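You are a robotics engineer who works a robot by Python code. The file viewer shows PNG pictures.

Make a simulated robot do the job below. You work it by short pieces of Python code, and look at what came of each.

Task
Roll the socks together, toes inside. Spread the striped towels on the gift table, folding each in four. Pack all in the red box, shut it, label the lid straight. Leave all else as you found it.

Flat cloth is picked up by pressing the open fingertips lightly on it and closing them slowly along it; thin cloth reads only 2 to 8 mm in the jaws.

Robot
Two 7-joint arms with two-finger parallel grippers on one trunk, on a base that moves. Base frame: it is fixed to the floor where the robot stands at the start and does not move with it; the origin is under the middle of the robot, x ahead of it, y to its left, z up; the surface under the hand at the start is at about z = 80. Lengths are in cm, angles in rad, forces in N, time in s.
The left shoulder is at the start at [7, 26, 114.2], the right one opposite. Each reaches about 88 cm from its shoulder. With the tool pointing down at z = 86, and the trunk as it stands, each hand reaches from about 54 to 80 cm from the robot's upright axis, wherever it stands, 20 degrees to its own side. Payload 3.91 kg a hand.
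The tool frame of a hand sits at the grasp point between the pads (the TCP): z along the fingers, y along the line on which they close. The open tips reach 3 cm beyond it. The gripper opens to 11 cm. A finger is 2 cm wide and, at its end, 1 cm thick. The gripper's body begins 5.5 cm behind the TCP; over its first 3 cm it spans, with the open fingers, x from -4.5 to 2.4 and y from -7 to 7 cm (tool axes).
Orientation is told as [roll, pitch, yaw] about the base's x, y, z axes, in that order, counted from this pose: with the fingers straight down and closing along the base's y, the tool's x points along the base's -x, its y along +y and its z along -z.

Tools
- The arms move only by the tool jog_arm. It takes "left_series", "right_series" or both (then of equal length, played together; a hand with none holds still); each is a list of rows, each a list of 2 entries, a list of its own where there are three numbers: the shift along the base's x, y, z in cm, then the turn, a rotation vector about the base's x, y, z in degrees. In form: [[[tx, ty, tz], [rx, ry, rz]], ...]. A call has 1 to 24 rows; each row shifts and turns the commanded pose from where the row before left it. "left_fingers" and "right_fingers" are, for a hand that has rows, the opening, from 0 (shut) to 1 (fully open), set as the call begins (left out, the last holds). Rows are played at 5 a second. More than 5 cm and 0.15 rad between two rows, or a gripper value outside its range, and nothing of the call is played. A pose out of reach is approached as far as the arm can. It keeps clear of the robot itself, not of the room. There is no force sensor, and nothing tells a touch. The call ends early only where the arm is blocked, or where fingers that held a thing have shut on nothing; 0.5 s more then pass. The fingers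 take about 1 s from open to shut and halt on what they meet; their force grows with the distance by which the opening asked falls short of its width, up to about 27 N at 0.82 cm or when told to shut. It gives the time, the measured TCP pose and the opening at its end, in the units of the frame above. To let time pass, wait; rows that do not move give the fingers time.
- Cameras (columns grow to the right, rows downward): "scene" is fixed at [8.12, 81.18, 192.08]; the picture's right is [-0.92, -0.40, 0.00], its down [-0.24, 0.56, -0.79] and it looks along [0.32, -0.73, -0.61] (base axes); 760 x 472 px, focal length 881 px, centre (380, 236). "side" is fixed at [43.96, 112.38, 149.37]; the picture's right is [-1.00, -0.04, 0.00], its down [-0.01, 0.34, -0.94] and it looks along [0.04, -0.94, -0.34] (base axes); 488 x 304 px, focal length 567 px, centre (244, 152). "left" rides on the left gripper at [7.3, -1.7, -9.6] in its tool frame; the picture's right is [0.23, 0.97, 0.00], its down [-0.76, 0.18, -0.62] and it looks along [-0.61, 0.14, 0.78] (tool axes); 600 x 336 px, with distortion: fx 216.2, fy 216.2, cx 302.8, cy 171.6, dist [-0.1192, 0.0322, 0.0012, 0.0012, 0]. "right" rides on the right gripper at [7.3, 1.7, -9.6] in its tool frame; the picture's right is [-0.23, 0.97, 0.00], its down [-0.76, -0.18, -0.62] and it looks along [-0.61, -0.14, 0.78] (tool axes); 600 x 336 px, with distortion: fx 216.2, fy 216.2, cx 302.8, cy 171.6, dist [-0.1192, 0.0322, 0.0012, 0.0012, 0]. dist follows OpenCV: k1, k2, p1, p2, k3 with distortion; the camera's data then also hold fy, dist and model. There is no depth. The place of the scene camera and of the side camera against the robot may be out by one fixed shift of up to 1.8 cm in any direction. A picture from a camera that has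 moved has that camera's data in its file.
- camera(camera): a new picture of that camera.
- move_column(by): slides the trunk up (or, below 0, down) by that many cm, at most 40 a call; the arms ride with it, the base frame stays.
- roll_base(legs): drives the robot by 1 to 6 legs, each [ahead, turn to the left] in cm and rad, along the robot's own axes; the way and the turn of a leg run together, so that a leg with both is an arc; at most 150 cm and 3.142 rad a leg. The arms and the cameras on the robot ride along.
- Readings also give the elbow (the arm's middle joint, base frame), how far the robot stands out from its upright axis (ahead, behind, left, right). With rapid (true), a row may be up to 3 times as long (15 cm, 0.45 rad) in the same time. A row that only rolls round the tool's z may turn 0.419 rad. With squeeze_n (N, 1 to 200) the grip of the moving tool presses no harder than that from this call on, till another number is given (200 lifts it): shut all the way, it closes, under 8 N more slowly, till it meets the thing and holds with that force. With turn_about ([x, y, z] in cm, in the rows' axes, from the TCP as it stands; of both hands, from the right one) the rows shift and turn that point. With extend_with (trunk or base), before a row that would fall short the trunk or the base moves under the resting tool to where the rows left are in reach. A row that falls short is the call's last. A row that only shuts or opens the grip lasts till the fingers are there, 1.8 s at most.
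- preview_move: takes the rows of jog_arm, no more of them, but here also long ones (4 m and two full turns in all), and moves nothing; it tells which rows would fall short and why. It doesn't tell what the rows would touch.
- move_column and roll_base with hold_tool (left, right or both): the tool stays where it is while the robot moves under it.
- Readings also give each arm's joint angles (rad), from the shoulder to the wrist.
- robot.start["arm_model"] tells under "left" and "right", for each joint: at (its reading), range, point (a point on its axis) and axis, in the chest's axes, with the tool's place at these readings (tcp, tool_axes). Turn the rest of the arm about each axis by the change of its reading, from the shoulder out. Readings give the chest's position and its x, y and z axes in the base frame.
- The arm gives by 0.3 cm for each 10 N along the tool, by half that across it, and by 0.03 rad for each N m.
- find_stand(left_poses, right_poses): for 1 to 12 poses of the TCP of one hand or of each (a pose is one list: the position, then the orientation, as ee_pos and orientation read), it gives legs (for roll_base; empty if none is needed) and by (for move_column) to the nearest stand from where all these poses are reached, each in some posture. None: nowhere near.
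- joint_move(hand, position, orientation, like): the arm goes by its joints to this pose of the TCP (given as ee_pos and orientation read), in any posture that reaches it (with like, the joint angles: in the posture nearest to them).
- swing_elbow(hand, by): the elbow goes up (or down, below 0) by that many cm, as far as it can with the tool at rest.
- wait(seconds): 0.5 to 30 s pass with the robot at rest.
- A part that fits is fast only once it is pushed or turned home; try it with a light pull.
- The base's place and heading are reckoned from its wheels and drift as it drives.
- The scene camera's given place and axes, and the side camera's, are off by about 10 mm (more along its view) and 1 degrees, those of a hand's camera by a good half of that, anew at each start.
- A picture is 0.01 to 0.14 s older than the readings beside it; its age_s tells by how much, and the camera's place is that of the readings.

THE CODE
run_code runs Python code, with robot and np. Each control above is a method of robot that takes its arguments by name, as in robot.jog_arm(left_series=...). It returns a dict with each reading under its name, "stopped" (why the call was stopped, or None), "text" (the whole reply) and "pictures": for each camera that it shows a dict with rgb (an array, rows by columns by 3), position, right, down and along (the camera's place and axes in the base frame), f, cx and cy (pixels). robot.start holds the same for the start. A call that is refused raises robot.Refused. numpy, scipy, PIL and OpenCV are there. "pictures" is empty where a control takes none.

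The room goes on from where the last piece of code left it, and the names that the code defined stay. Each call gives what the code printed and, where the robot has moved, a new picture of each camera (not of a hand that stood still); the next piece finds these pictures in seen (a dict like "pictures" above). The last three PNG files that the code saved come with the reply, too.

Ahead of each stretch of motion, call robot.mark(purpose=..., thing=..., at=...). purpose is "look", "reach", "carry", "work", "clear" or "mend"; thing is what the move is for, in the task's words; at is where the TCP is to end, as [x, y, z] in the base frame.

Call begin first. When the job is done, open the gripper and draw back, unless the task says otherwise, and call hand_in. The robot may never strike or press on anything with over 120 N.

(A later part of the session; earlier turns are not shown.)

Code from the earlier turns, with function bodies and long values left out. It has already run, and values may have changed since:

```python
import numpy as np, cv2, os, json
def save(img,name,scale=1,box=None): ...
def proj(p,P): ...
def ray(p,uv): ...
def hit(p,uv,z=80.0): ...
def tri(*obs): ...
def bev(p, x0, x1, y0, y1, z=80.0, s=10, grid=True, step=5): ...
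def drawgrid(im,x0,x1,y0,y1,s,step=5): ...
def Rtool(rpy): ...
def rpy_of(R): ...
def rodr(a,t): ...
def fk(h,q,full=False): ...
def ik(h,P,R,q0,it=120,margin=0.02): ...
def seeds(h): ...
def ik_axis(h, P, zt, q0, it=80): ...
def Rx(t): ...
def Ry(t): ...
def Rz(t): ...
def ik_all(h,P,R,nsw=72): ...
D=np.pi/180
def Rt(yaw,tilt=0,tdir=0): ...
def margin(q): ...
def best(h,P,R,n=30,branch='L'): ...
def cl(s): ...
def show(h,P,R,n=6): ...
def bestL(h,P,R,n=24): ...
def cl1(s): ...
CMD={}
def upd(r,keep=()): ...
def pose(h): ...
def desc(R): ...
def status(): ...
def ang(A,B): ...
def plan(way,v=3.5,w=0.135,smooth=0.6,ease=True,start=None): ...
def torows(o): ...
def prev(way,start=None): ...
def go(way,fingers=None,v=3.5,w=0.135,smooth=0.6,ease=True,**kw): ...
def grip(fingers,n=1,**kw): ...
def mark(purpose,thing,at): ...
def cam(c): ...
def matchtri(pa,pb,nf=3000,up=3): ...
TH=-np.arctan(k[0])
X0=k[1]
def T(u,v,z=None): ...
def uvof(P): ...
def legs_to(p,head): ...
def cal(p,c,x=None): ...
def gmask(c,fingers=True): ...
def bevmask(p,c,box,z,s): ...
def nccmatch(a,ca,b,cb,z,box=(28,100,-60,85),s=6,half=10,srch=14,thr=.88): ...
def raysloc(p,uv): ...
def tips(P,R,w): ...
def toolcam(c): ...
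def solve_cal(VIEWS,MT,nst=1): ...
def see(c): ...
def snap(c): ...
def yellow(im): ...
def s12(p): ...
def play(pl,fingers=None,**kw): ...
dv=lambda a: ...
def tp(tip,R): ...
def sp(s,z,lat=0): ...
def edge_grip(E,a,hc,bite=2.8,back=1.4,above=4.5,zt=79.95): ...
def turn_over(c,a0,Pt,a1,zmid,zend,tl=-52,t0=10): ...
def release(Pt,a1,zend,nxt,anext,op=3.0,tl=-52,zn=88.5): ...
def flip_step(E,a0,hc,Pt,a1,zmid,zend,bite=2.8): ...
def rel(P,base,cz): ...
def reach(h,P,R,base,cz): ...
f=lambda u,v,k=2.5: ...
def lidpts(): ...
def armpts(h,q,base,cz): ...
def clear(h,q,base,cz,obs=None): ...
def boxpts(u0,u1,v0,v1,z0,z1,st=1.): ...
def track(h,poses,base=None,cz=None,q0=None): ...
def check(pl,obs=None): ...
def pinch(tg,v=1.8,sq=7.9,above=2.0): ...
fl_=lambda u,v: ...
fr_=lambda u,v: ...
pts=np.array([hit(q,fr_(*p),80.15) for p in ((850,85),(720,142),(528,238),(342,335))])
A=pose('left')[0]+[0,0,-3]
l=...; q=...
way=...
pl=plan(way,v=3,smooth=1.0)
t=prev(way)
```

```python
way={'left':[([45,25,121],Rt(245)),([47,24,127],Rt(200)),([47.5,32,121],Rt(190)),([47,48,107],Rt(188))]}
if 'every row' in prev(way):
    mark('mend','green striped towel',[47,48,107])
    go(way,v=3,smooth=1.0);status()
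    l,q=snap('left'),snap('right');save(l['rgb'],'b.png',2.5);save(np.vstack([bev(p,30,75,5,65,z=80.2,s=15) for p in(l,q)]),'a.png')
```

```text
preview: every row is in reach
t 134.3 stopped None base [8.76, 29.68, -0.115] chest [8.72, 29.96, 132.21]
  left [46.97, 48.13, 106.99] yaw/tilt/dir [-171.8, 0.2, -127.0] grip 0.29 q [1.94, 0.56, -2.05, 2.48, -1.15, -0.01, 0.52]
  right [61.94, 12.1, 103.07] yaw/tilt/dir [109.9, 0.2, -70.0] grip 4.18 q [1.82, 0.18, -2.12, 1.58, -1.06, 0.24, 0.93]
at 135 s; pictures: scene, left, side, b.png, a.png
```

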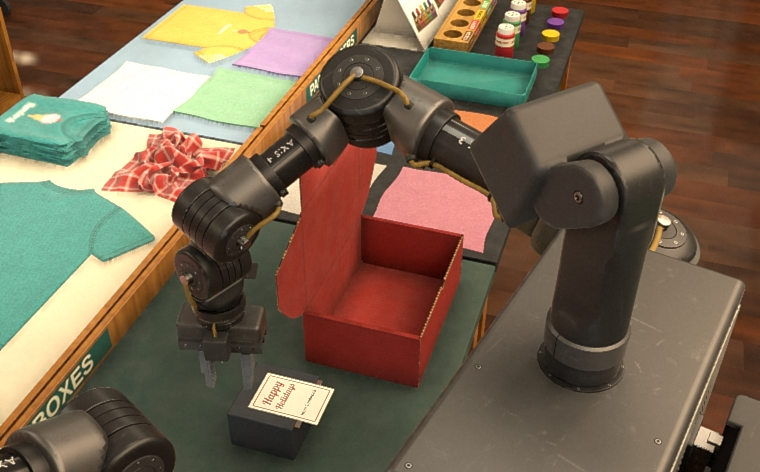

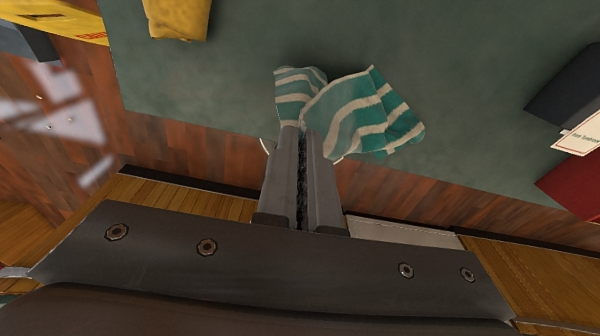

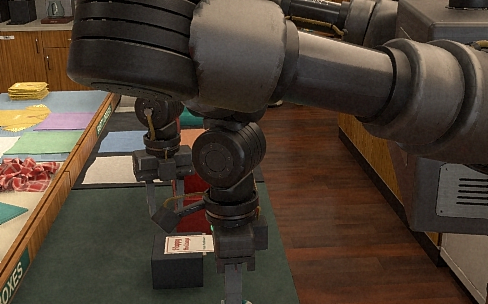

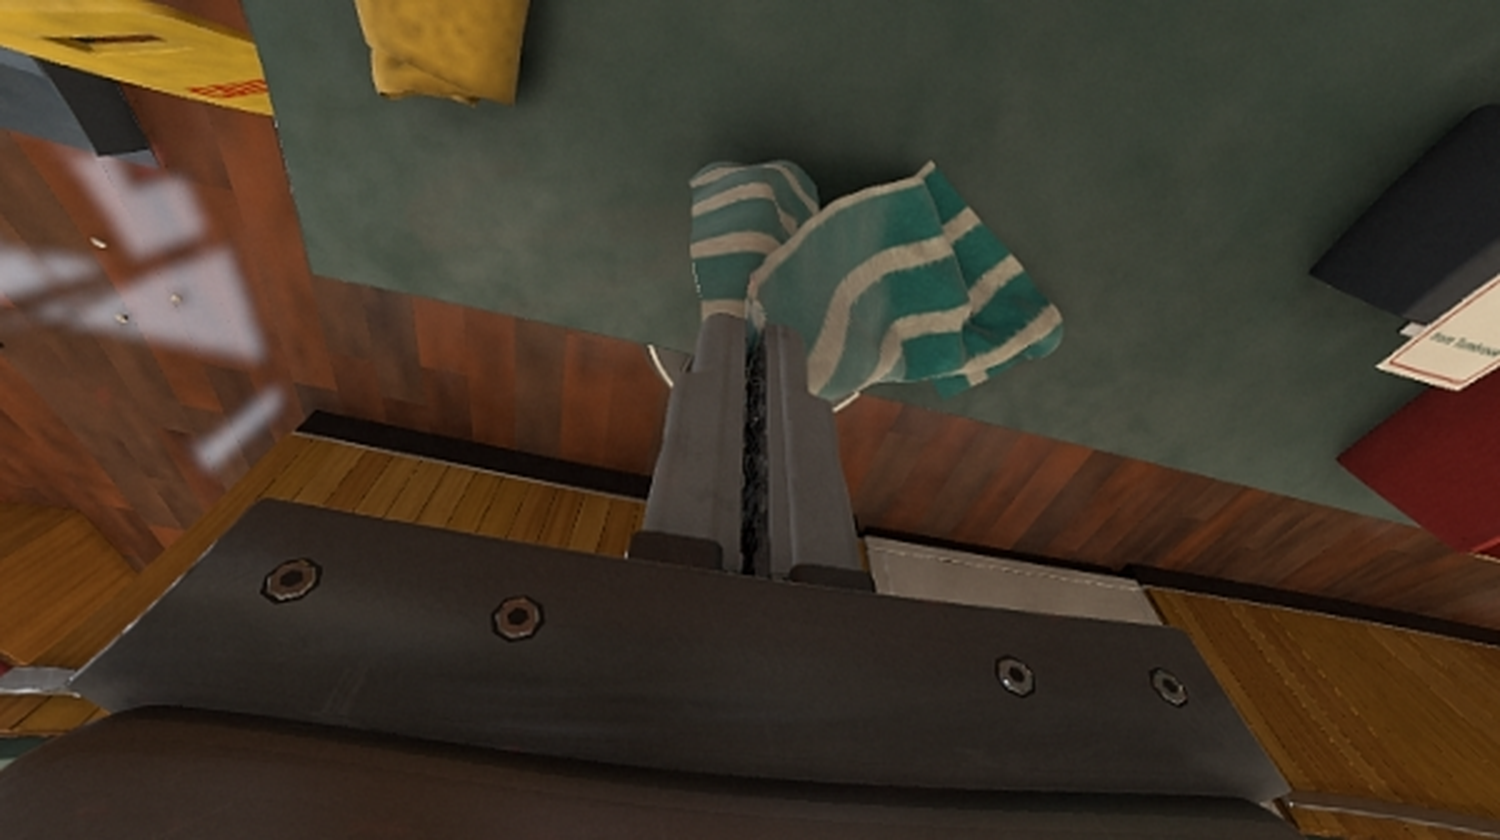

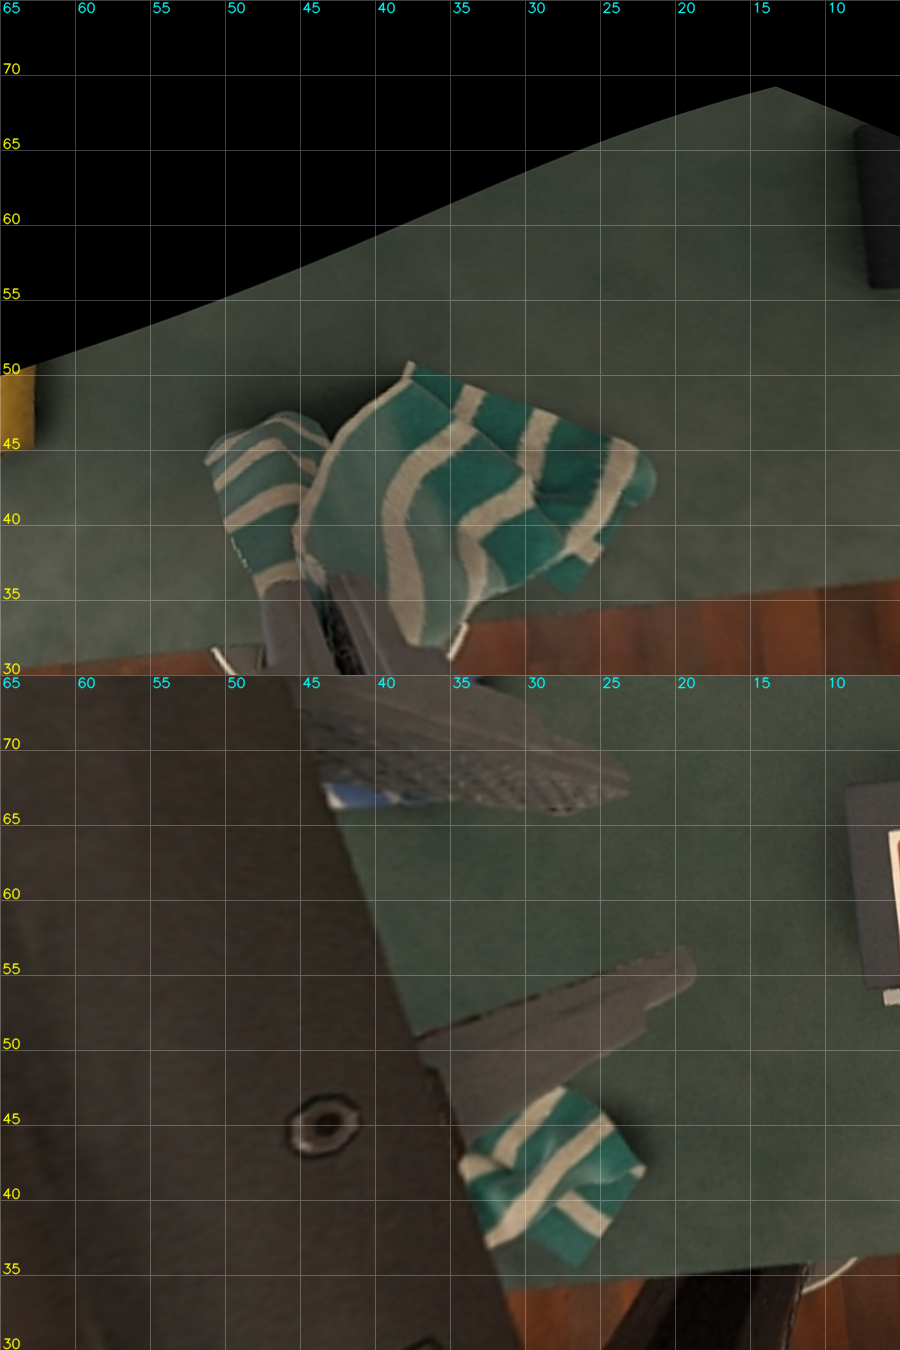

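```python
mark('mend','green striped towel',[42,56,107])
r=upd(robot.roll_base(legs=[[0,12.5*D]]));status()
l,q=snap('left'),snap('right');save(q['rgb'],'b.png',2.5);save(np.vstack([bev(p,28,68,15,70,z=80.2,s=18) for p in(l,q)]),'a.png')
```

```text
t 136.8 stopped None base [8.66, 29.71, 0.099] chest [8.69, 30.1, 132.21]
  left [42.05, 56.1, 107.01] yaw/tilt/dir [-159.2, 0.3, -106.0] grip 0.29 q [1.94, 0.56, -2.05, 2.48, -1.15, -0.01, 0.53]
  right [64.54, 24.2, 103.08] yaw/tilt/dir [122.7, 0.2, -57.0] grip 4.18 q [1.82, 0.18, -2.12, 1.58, -1.06, 0.24, 0.92]
at 137 s; pictures: scene, right, left, side, b.png, a.png
```

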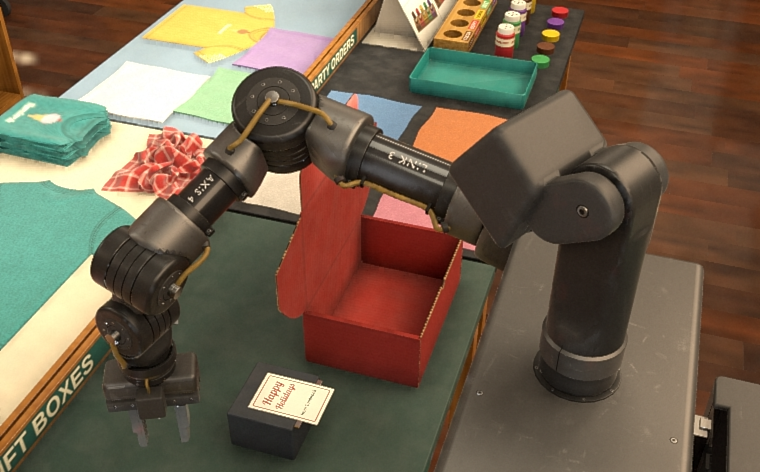

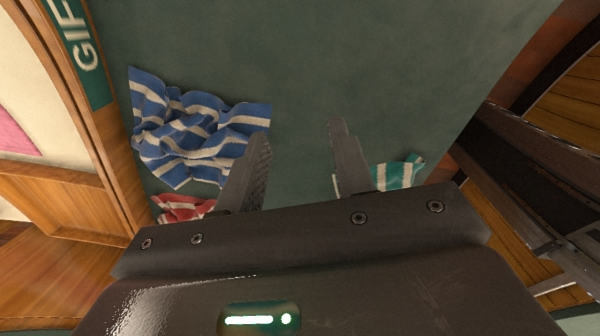

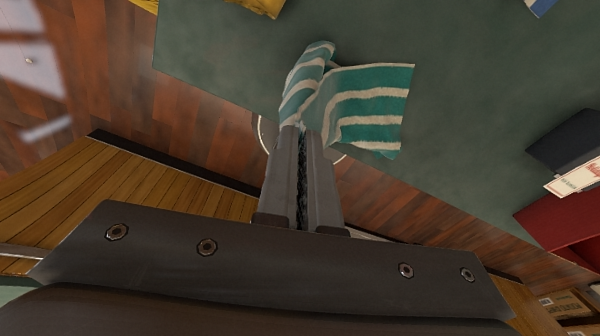

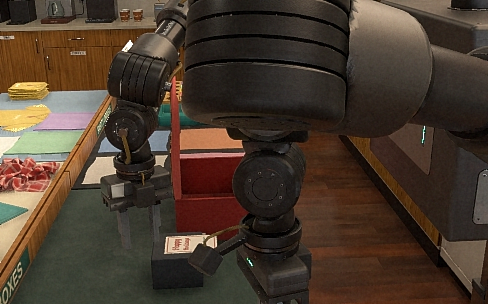

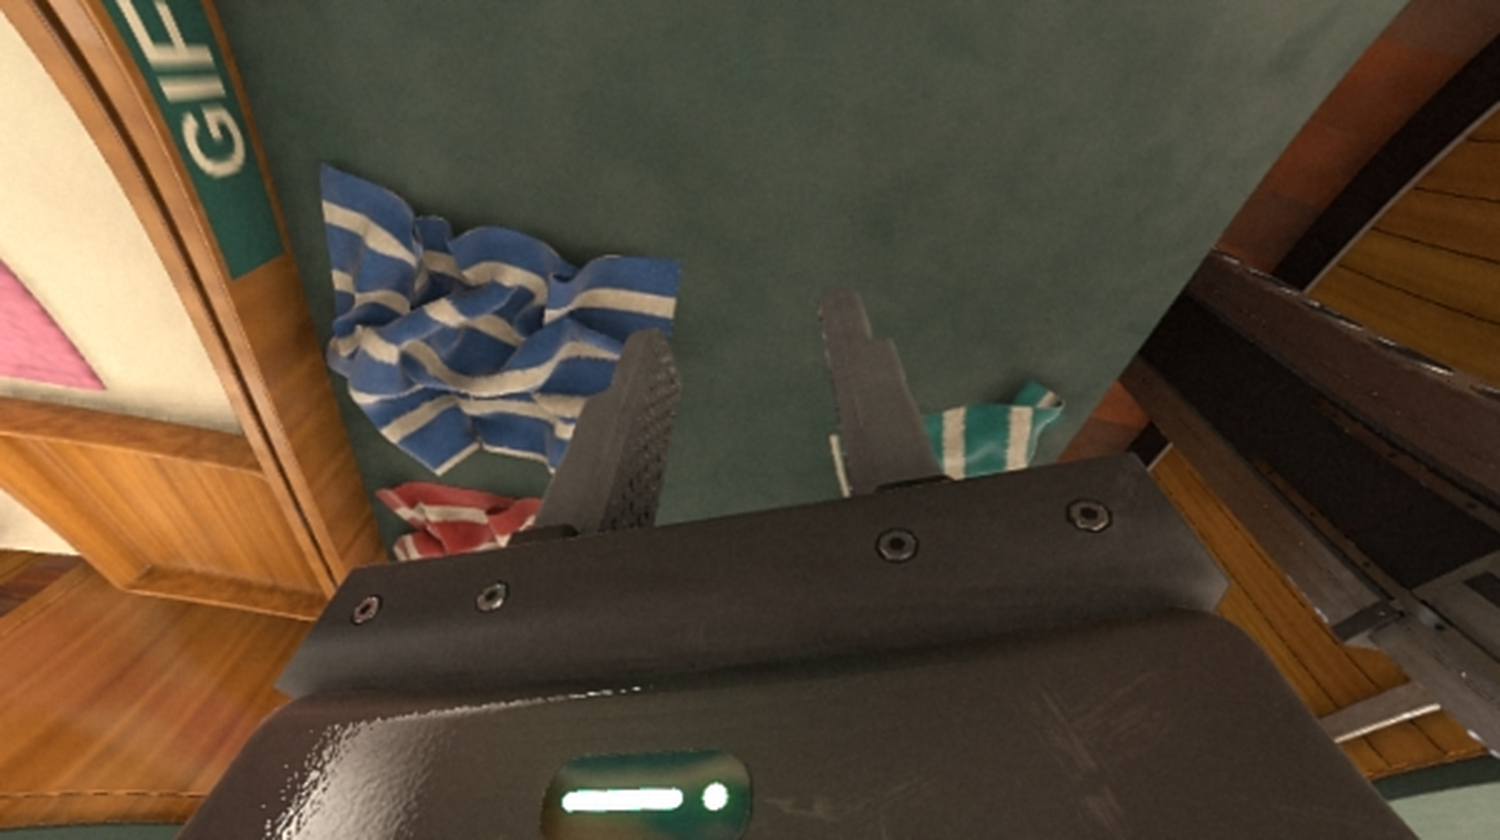

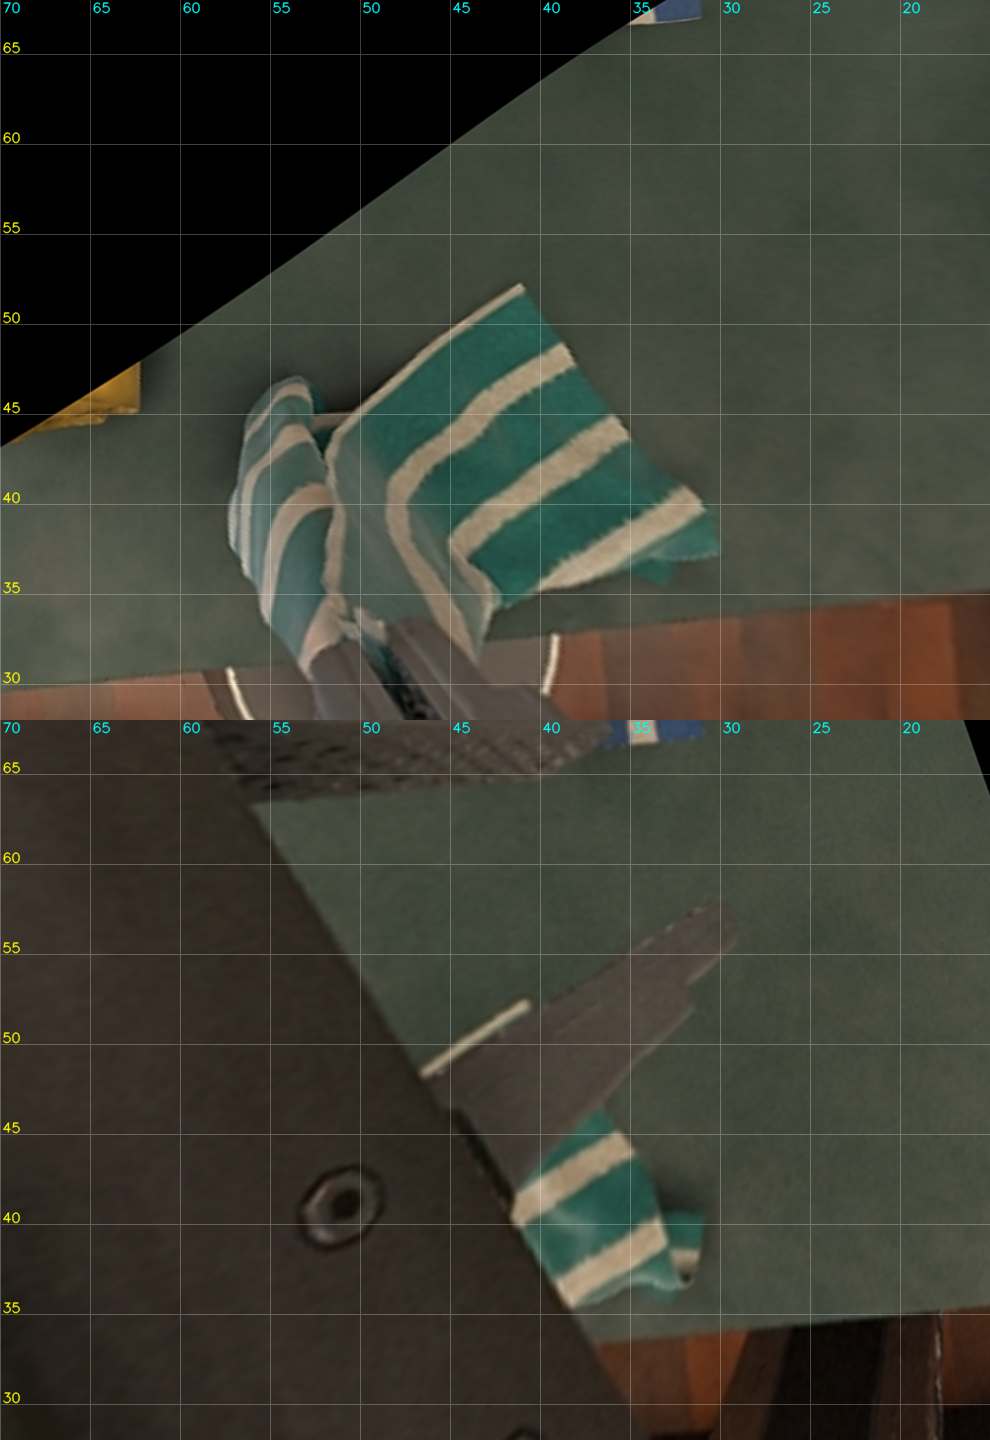

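```python
Dc=np.array([52.3,40.9]);g=Dc+3.0*dv(125)+1.5*dv(215);Rg=Rt(213)
way={'right':[([57,33,95],Rt(180)),tp([*g,83],Rg),tp([*g,79.95],Rg)]}
if 'every row' in prev(way):
    mark('mend','green striped towel',[*g,83])
    go(way,fingers={'right':4},v=[4,3.5,1.6],w=.145);print((pose('right')[0]-CMD['right'][0]).round(2))
    grip({'right':0},squeeze_n=7.9);status();save(cam('right')['rgb'],'a.png',4,(150,10,450,230))
```

```text
preview: every row is in reach
[ 0.06 -0.06  0.17]
t 143.8 stopped None base [8.66, 29.71, 0.099] chest [8.7, 29.99, 132.2]
  left [42.07, 56.01, 107.03] yaw/tilt/dir [-159.2, 0.3, -106.0] grip 0.29 q [1.94, 0.56, -2.05, 2.48, -1.15, -0.01, 0.53]
  right [49.44, 42.41, 83.12] yaw/tilt/dir [-146.9, 0.2, 78.0] grip 0.26 q [1.26, -0.28, -2.03, 1.21, -1.12, -0.15, -0.52]
at 144 s; pictures: scene, right, side, a.png
```

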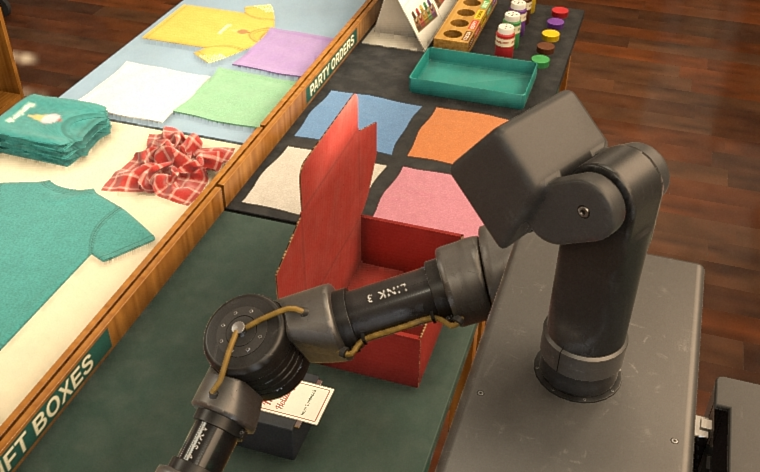

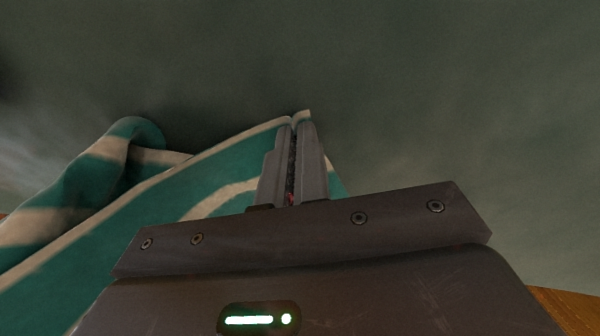

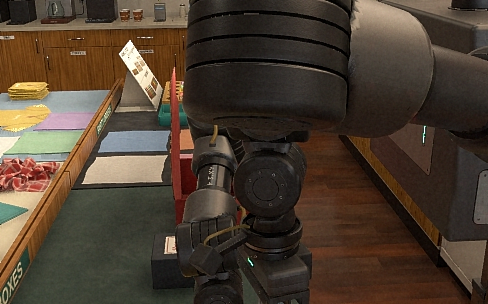

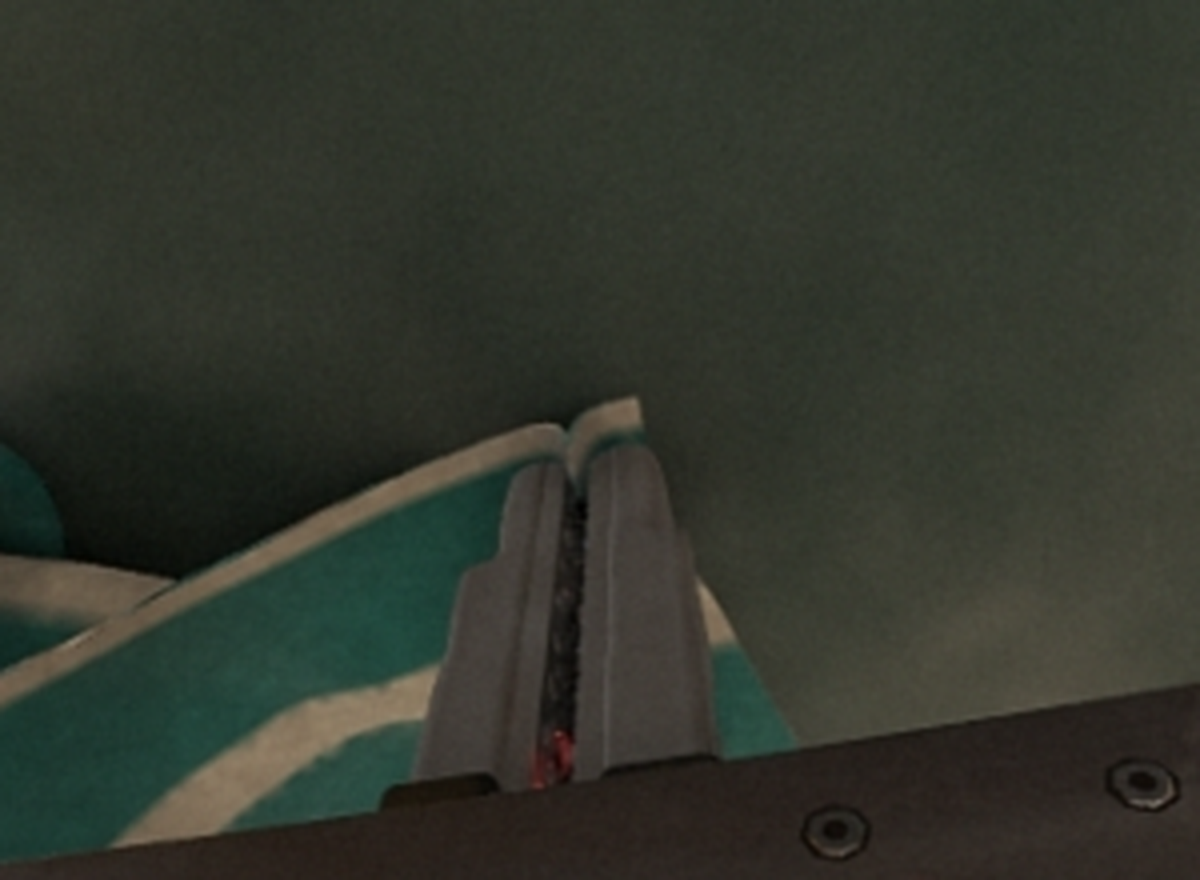

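```python
Y0=180+TH/D;BK=180+TH/D
Rh=Rt(Y0,18,BK)
way={'right':[([47,36,94],Rt(203)),tp(T(6,21,106),Rt(192,10,BK)),tp(T(3,16,111),Rh)],
     'left':[([42,54,108],Rt(197)),tp(T(4,47,109),Rt(190,12,BK)),tp(T(3,44,111),Rh)]}
if 'every row' in prev(way):
    mark('work','green striped towel',way['right'][-1][0])
    go(way,fingers={'left':0,'right':0},v=2.8,smooth=1.2,squeeze_n=25);status()
    l,q=snap('left'),snap('right');save(l['rgb'],'a.png',2.5);save(q['rgb'],'b.png',2.5)
```

```text
preview: every row is in reach
t 148.0 stopped None base [8.66, 29.71, 0.099] chest [8.7, 30.0, 132.26]
  left [36.55, 44.09, 113.91] yaw/tilt/dir [-173.9, 18.1, -174.0] grip 0.29 q [2.02, 0.3, -1.83, 2.4, -1.0, 0.47, 0.58]
  right [39.39, 16.24, 113.84] yaw/tilt/dir [-173.8, 18.1, -174.0] grip 0.26 q [1.95, 0.48, -1.74, 2.49, -1.16, 0.49, 0.49]
at 149 s; pictures: scene, right, left, side, a.png, b.png
```

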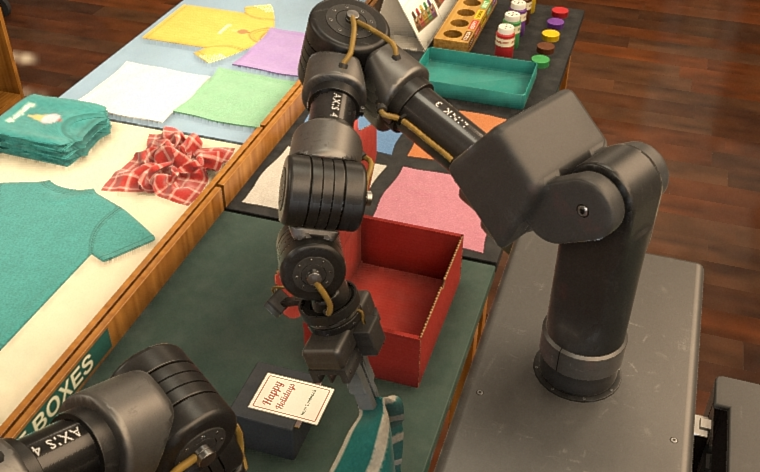

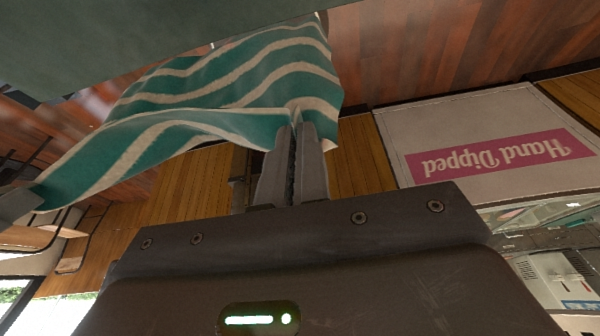

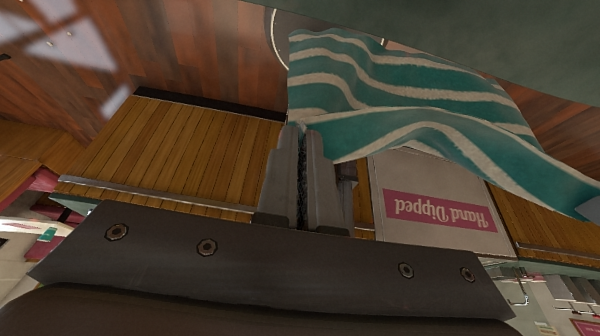

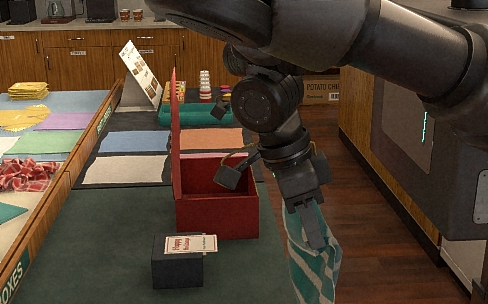

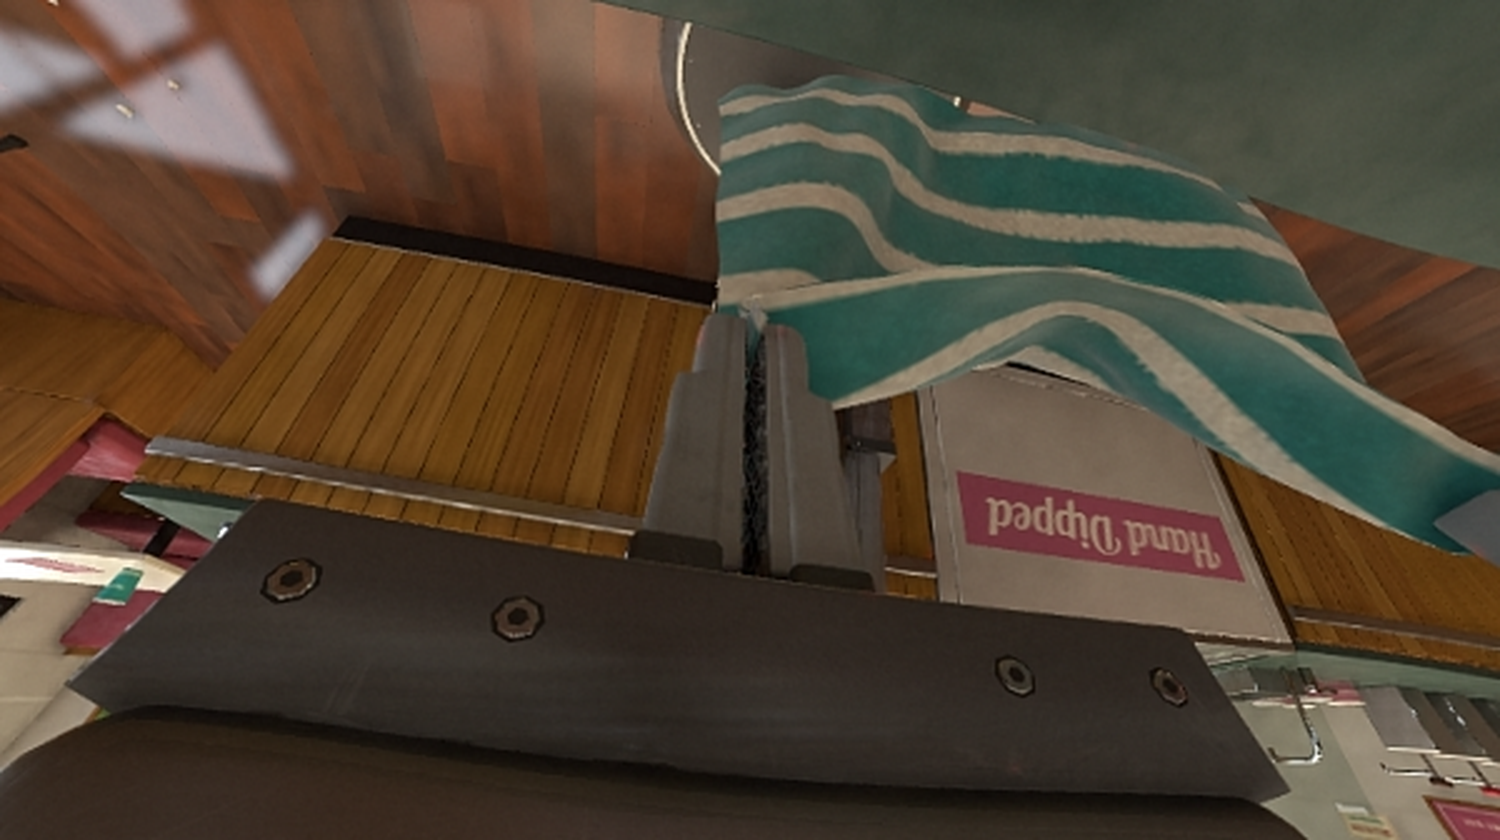

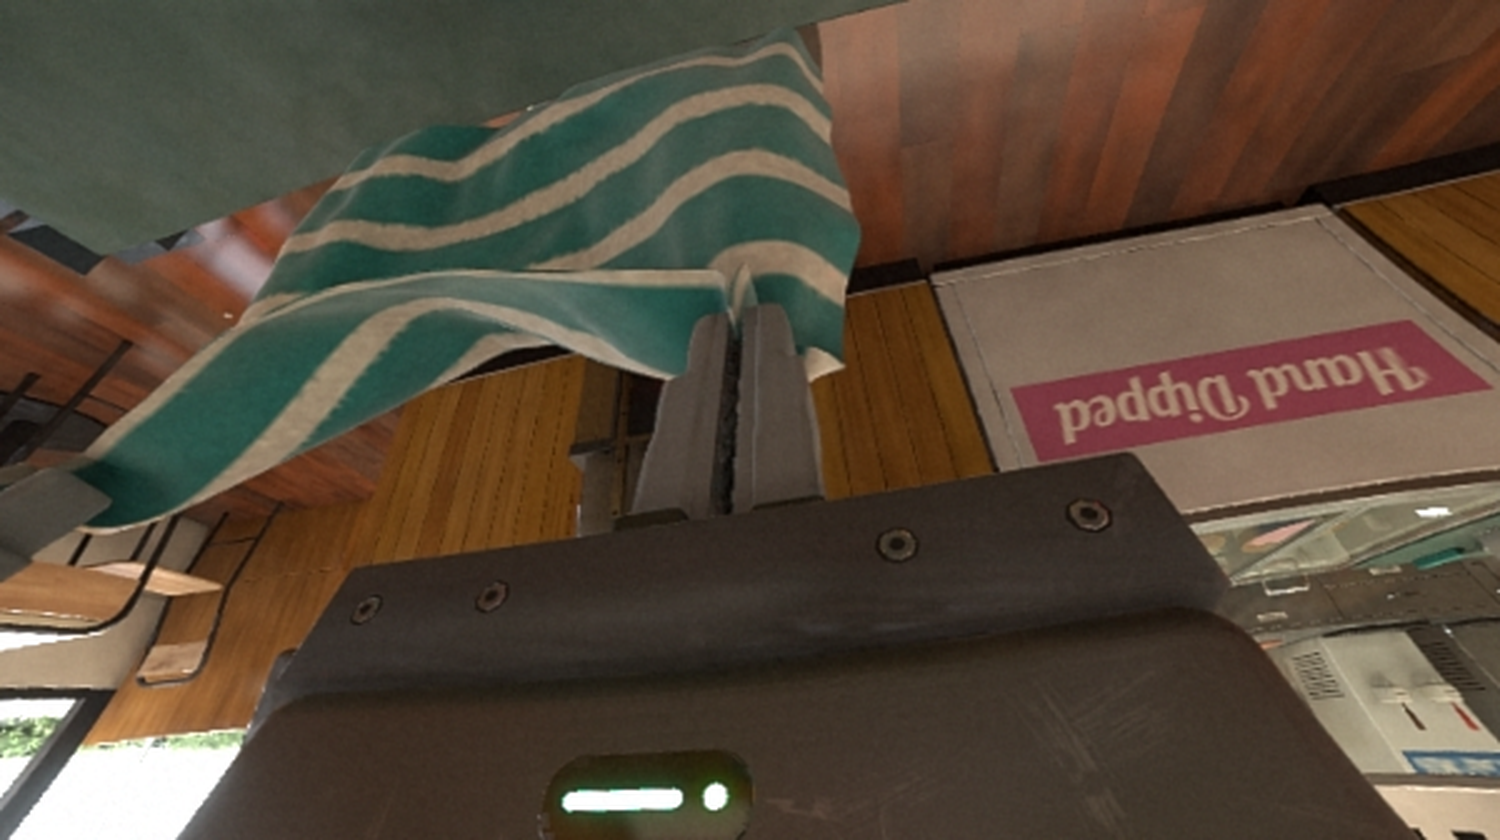

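```python
l,q=see('left'),see('right')
def hitu(p,uv,u):
    d=ray(p,uv);o=np.asarray(p['position']);n=np.array([np.cos(TH),np.sin(TH),0]);return o+d*((T(u,0,0)-o)@n)/(d@n)
eL=[(765,300),(850,280),(950,268),(1050,266),(1130,278),(1250,325),(1380,400),(1500,478)]
eR=[(720,272),(600,268),(480,270),(400,276),(330,292),(240,325),(160,395),(80,460)]
for u in (3,4,5):
    for p,e in((l,eL),(q,eR)):
        X=np.array([hitu(p,f(*a),u) for a in e]);print(u,uvof(X)[:,1].round(1),X[:,2].round(1),np.linalg.norm(np.diff(X,axis=0),axis=1).sum().round(1))
print('hem corners',uvof(tri((l,f(720,97)),(q,f(352,158)))[0]),uvof(tri((l,f(1262,205)),(q,f(795,28)))[0]))
```

```text
3 [43.6 41.1 37.4 33.  28.9 23.  17.6 14.6] [109.  107.3 105.5 103.7 102.9 103.7 106.4 109.5] 32.4
3 [16.6 20.7 26.  30.3 34.4 39.7 42.1 44. ] [108.3 106.6 104.8 103.5 103.  103.3 106.8 109.7] 31.7
4 [43.8 41.5 38.2 34.2 30.5 25.1 20.3 17.6] [110.1 108.6 106.9 105.3 104.6 105.3 107.8 110.6] 29.2
4 [16.3 20.1 24.8 28.7 32.4 37.2 39.4 41.1] [109.5 108.  106.3 105.2 104.7 105.  108.2 110.8] 28.7
5 [43.9 41.9 38.9 35.4 32.1 27.3 23.  20.6] [111.2 109.8 108.3 106.9 106.3 107.  109.1 111.6] 26.1
5 [16.  19.4 23.7 27.1 30.4 34.7 36.7 38.3] [110.8 109.4 107.9 106.9 106.5 106.7 109.6 111.9] 25.7
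hem corners [-1.36424152 46.32395892 82.34      ] [ 2.40837791 12.2558295  89.19      ]
at 149 s; pictures: none, as the robot has not moved
```

```python
def both(u,z,vr,vl,R,Rl=None): return tp(T(u,vr,z),R),tp(T(u,vl,z),R if Rl is None else Rl)
def W2(*ps): return {'right':[p[0] for p in ps],'left':[p[1] for p in ps]}
Rv=Rt(Y0)
way=W2(both(5,111,14,45.3,Rh),both(7.5,107.5,13.8,45.4,Rh),both(18.5,96,13.8,45.4,Rt(Y0,12,BK)),both(27.5,85,13.8,45.4,Rt(Y0,4,BK)),both(30,81.2,13.8,45.4,Rv),both(30,80.1,13.8,45.4,Rv))
pl=plan(way,v=[2,2.5,3,3,2,1],smooth=.8);check(pl)
if 'every row' in prev(way):
    mark('work','green striped towel',way['right'][-1][0])
    play(pl);status()
    l,q=snap('left'),snap('right');save(np.vstack([l['rgb'],q['rgb']]),'a.png',2)
```

```text
right rows 18 hand clearance 3.1 arm axis clearance 10.9 ik ok True
left rows 18 hand clearance 34.5 arm axis clearance 41.7 ik ok True
preview: every row is in reach
t 155.8 stopped None base [8.66, 29.71, 0.099] chest [8.66, 29.96, 132.1]
  left [62.3, 48.16, 83.24] yaw/tilt/dir [-173.9, 0.2, -39.0] grip 0.29 q [1.4, 0.12, -2.2, 1.21, -0.91, 0.05, -0.4]
  right [65.53, 16.71, 83.14] yaw/tilt/dir [-173.8, 0.1, 96.0] grip 0.26 q [1.4, 0.26, -2.18, 1.28, -0.9, 0.02, -0.51]
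at 156 s; pictures: scene, right, left, side, a.png
```

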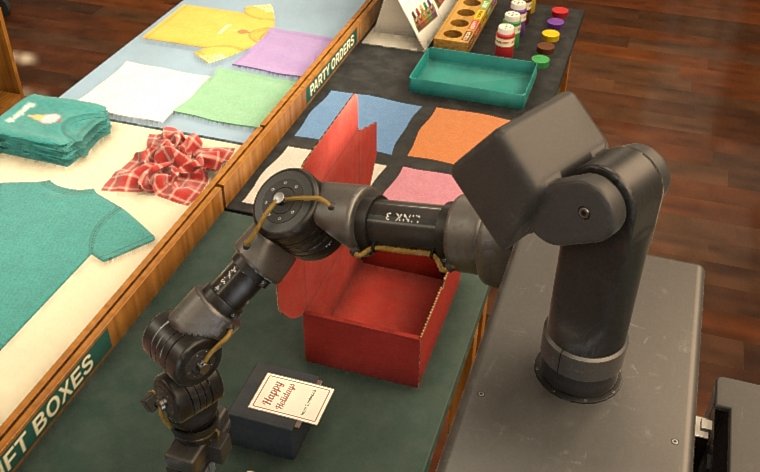

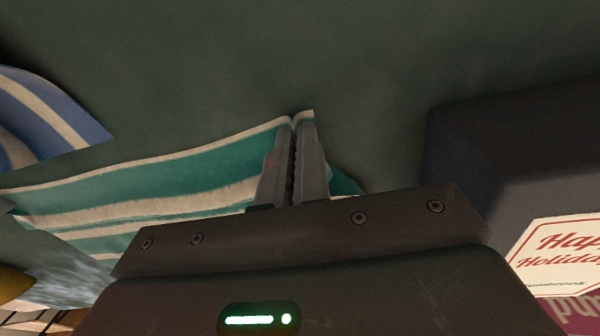

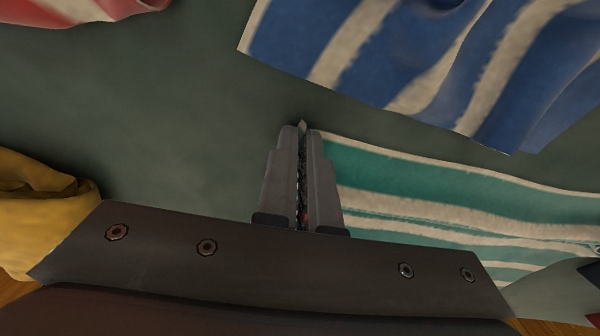

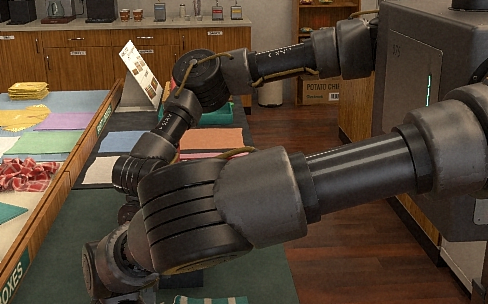

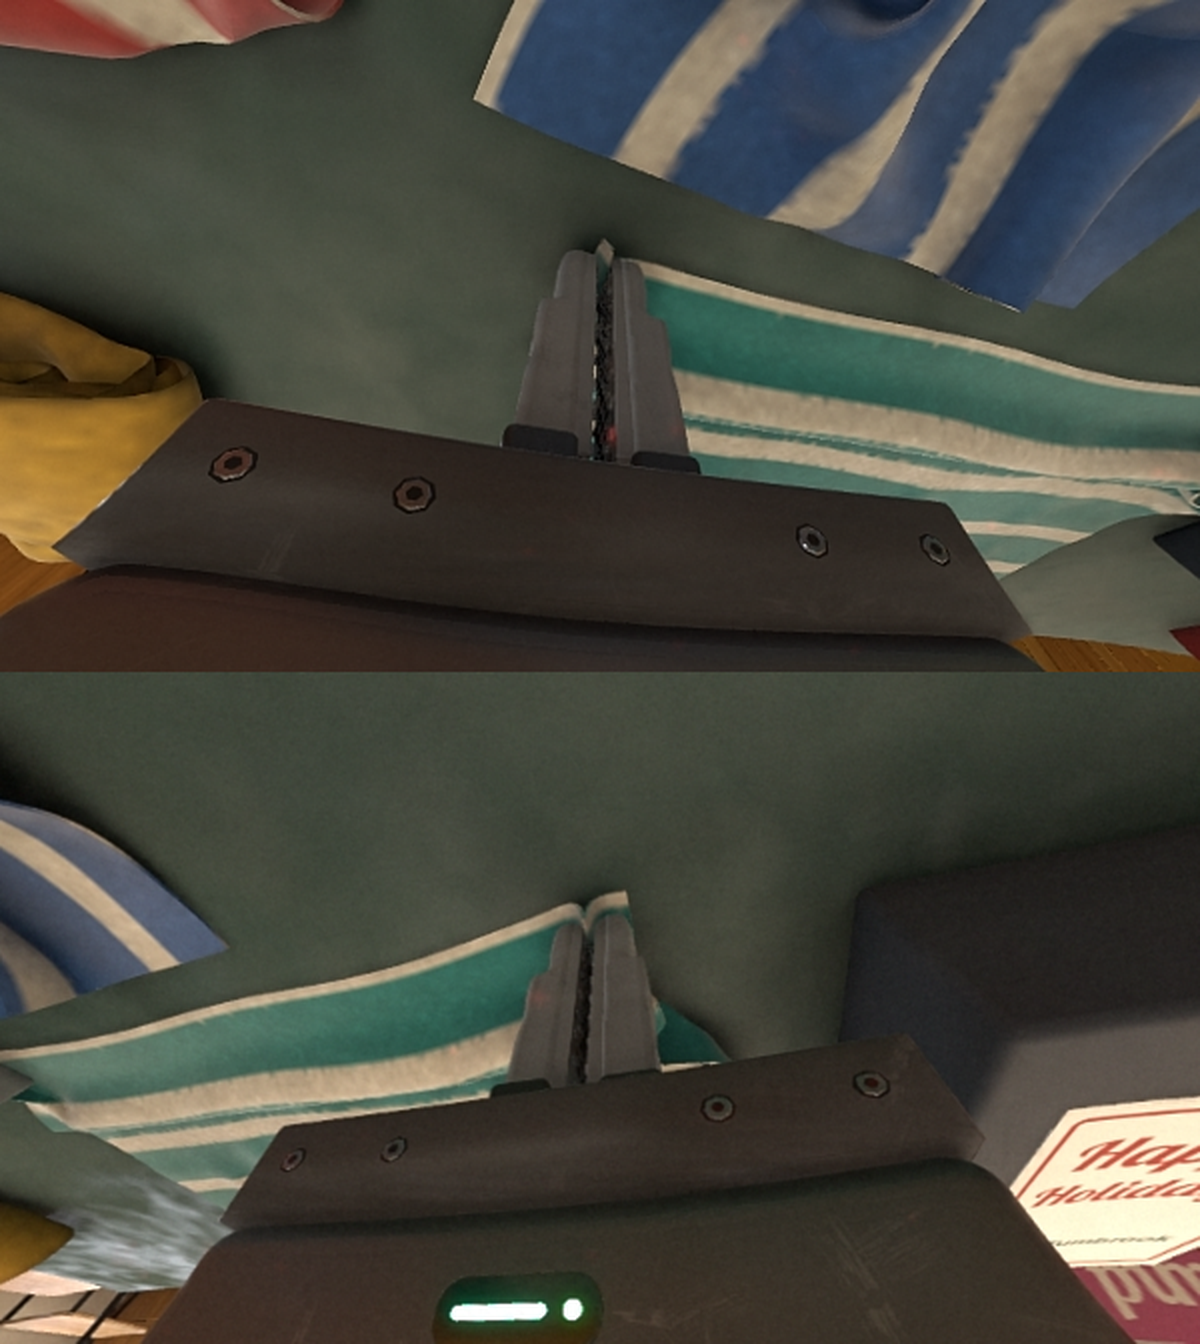

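```python
def tbev(p,u0,u1,v0,v1,z=80.15,s=15,grid=True):
    q=dict(p);M=Rz(-TH);q['position']=M@(np.asarray(p['position'])-[X0,0,0])
    for k in('right','down','along'):q[k]=M@np.asarray(p[k])
    return bev(q,u0,u1,v0,v1,z=z,s=s,grid=grid)
l,q=see('left'),see('right')
save(np.vstack([tbev(p,-3,38,0,60,s=18) for p in(l,q)]),'a.png');save(tbev(see('side'),-3,38,0,30,s=18),'b.png')
```

```text
at 156 s; pictures: a.png, b.png
```

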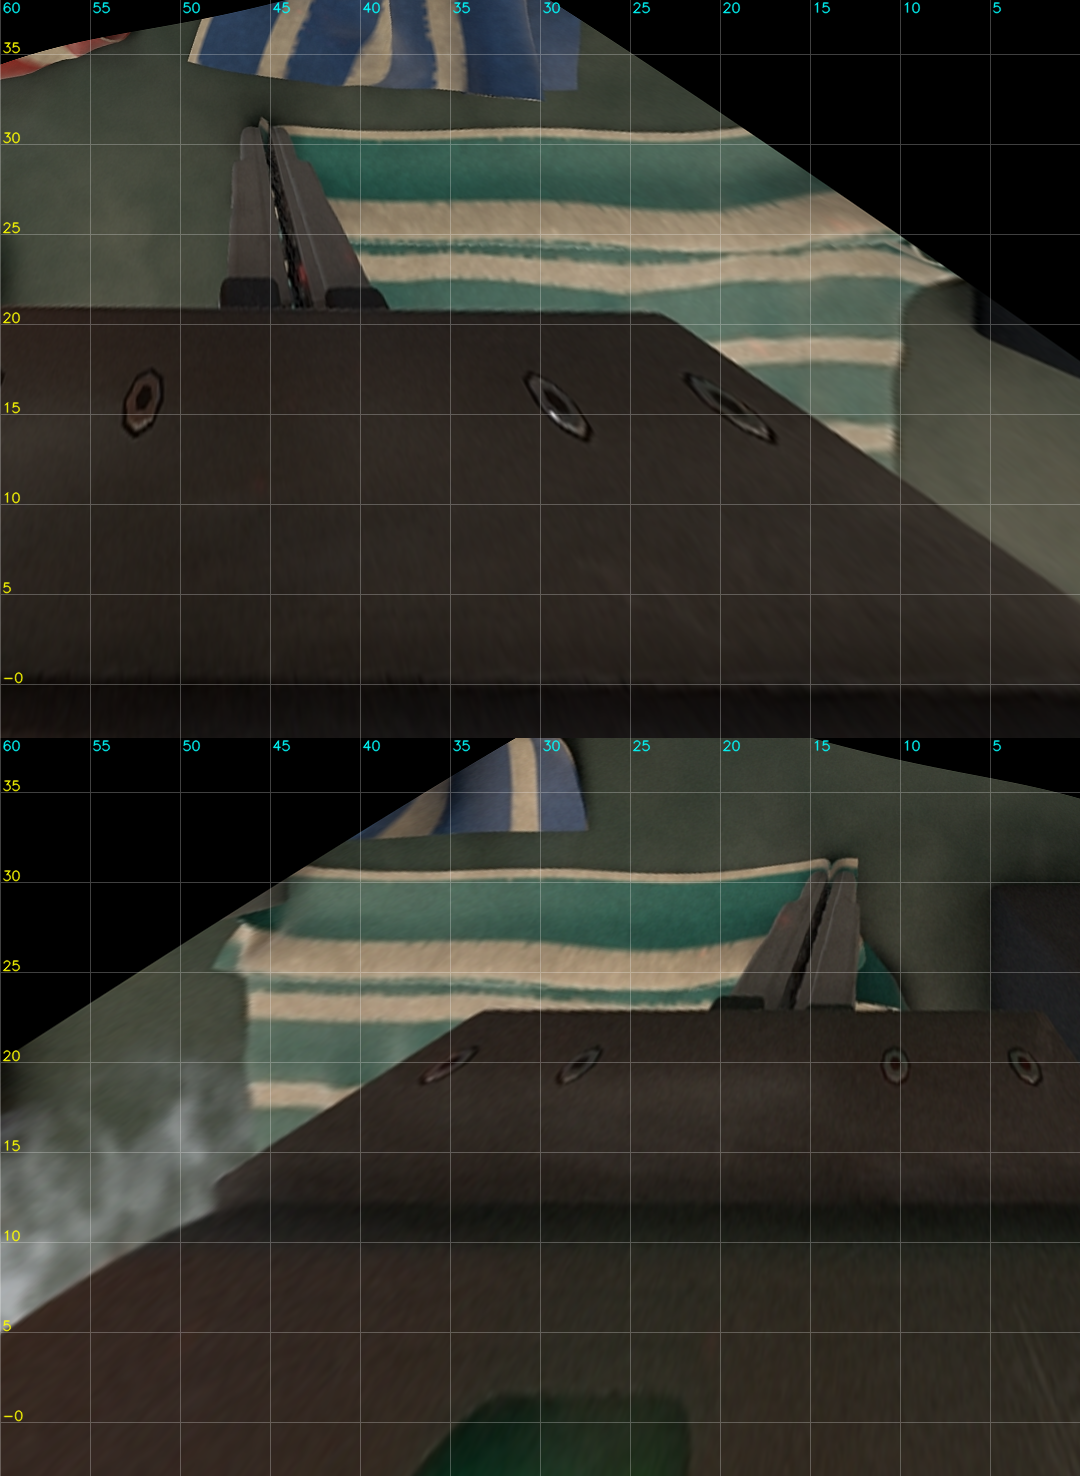

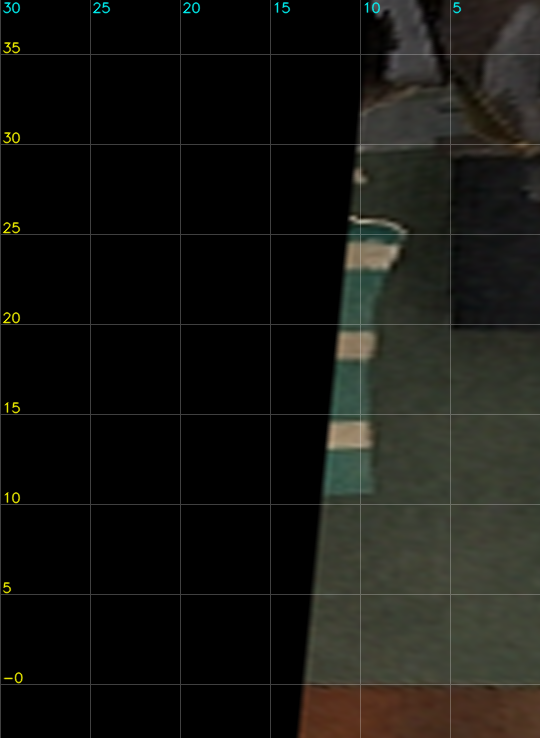

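```python
vr,vl=13.8,45.4
R32=Rt(Y0,32,BK)
way=W2(both(22,94,vr,vl,Rt(Y0,10,BK)),both(8,109.5,vr,vl,Rt(Y0,24,BK)),both(-1.5,109.5,vr,vl,R32))
way2=W2(both(1,104,vr,vl,R32),both(14,92,vr,vl,Rt(Y0,18,BK)),both(27,82.5,vr,vl,Rt(Y0,3,BK)),both(30.8,80.8,vr,vl,Rv),both(30.8,80.1,vr,vl,Rv))
allw={h:way[h]+way2[h] for h in way}
if 'every row' in prev(allw):
    mark('mend','green striped towel',way2['right'][-1][0])
    go(way,v=[3.5,3.5,2.5],smooth=1.0);status()
    l,q=snap('left'),snap('right');save(np.vstack([l['rgb'],q['rgb']]),'b.png',2)
    go(way2,v=[2.2,3,3,2,1],smooth=.8);status()
    l,q=snap('left'),snap('right');save(np.vstack([tbev(p,-3,38,0,60,s=18) for p in(l,q)]),'a.png');save(tbev(snap('side'),-3,38,0,30,s=18),'c.png')
```

```text
preview: every row is in reach
t 159.2 stopped None base [8.66, 29.71, 0.099] chest [8.71, 30.01, 132.22]
  left [32.45, 45.1, 112.06] yaw/tilt/dir [-173.8, 31.9, -174.0] grip 0.29 q [1.77, 0.37, -1.68, 2.41, -1.12, 0.58, 0.57]
  right [35.74, 13.61, 112.02] yaw/tilt/dir [-174.1, 31.8, -174.0] grip 0.26 q [1.89, 0.54, -1.86, 2.49, -1.07, 0.59, 0.42]
t 164.7 stopped None base [8.66, 29.71, 0.099] chest [8.62, 29.98, 132.32]
  left [63.06, 48.25, 83.24] yaw/tilt/dir [-174.1, 0.2, 51.0] grip 0.29 q [1.38, 0.11, -2.15, 1.15, -0.94, 0.05, -0.46]
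  right [66.28, 16.82, 83.14] yaw/tilt/dir [-174.0, 0.3, 159.0] grip 0.26 q [1.4, 0.24, -2.19, 1.23, -0.9, 0.05, -0.52]
at 165 s; pictures: scene, right, left, side, b.png, a.png, c.png
```

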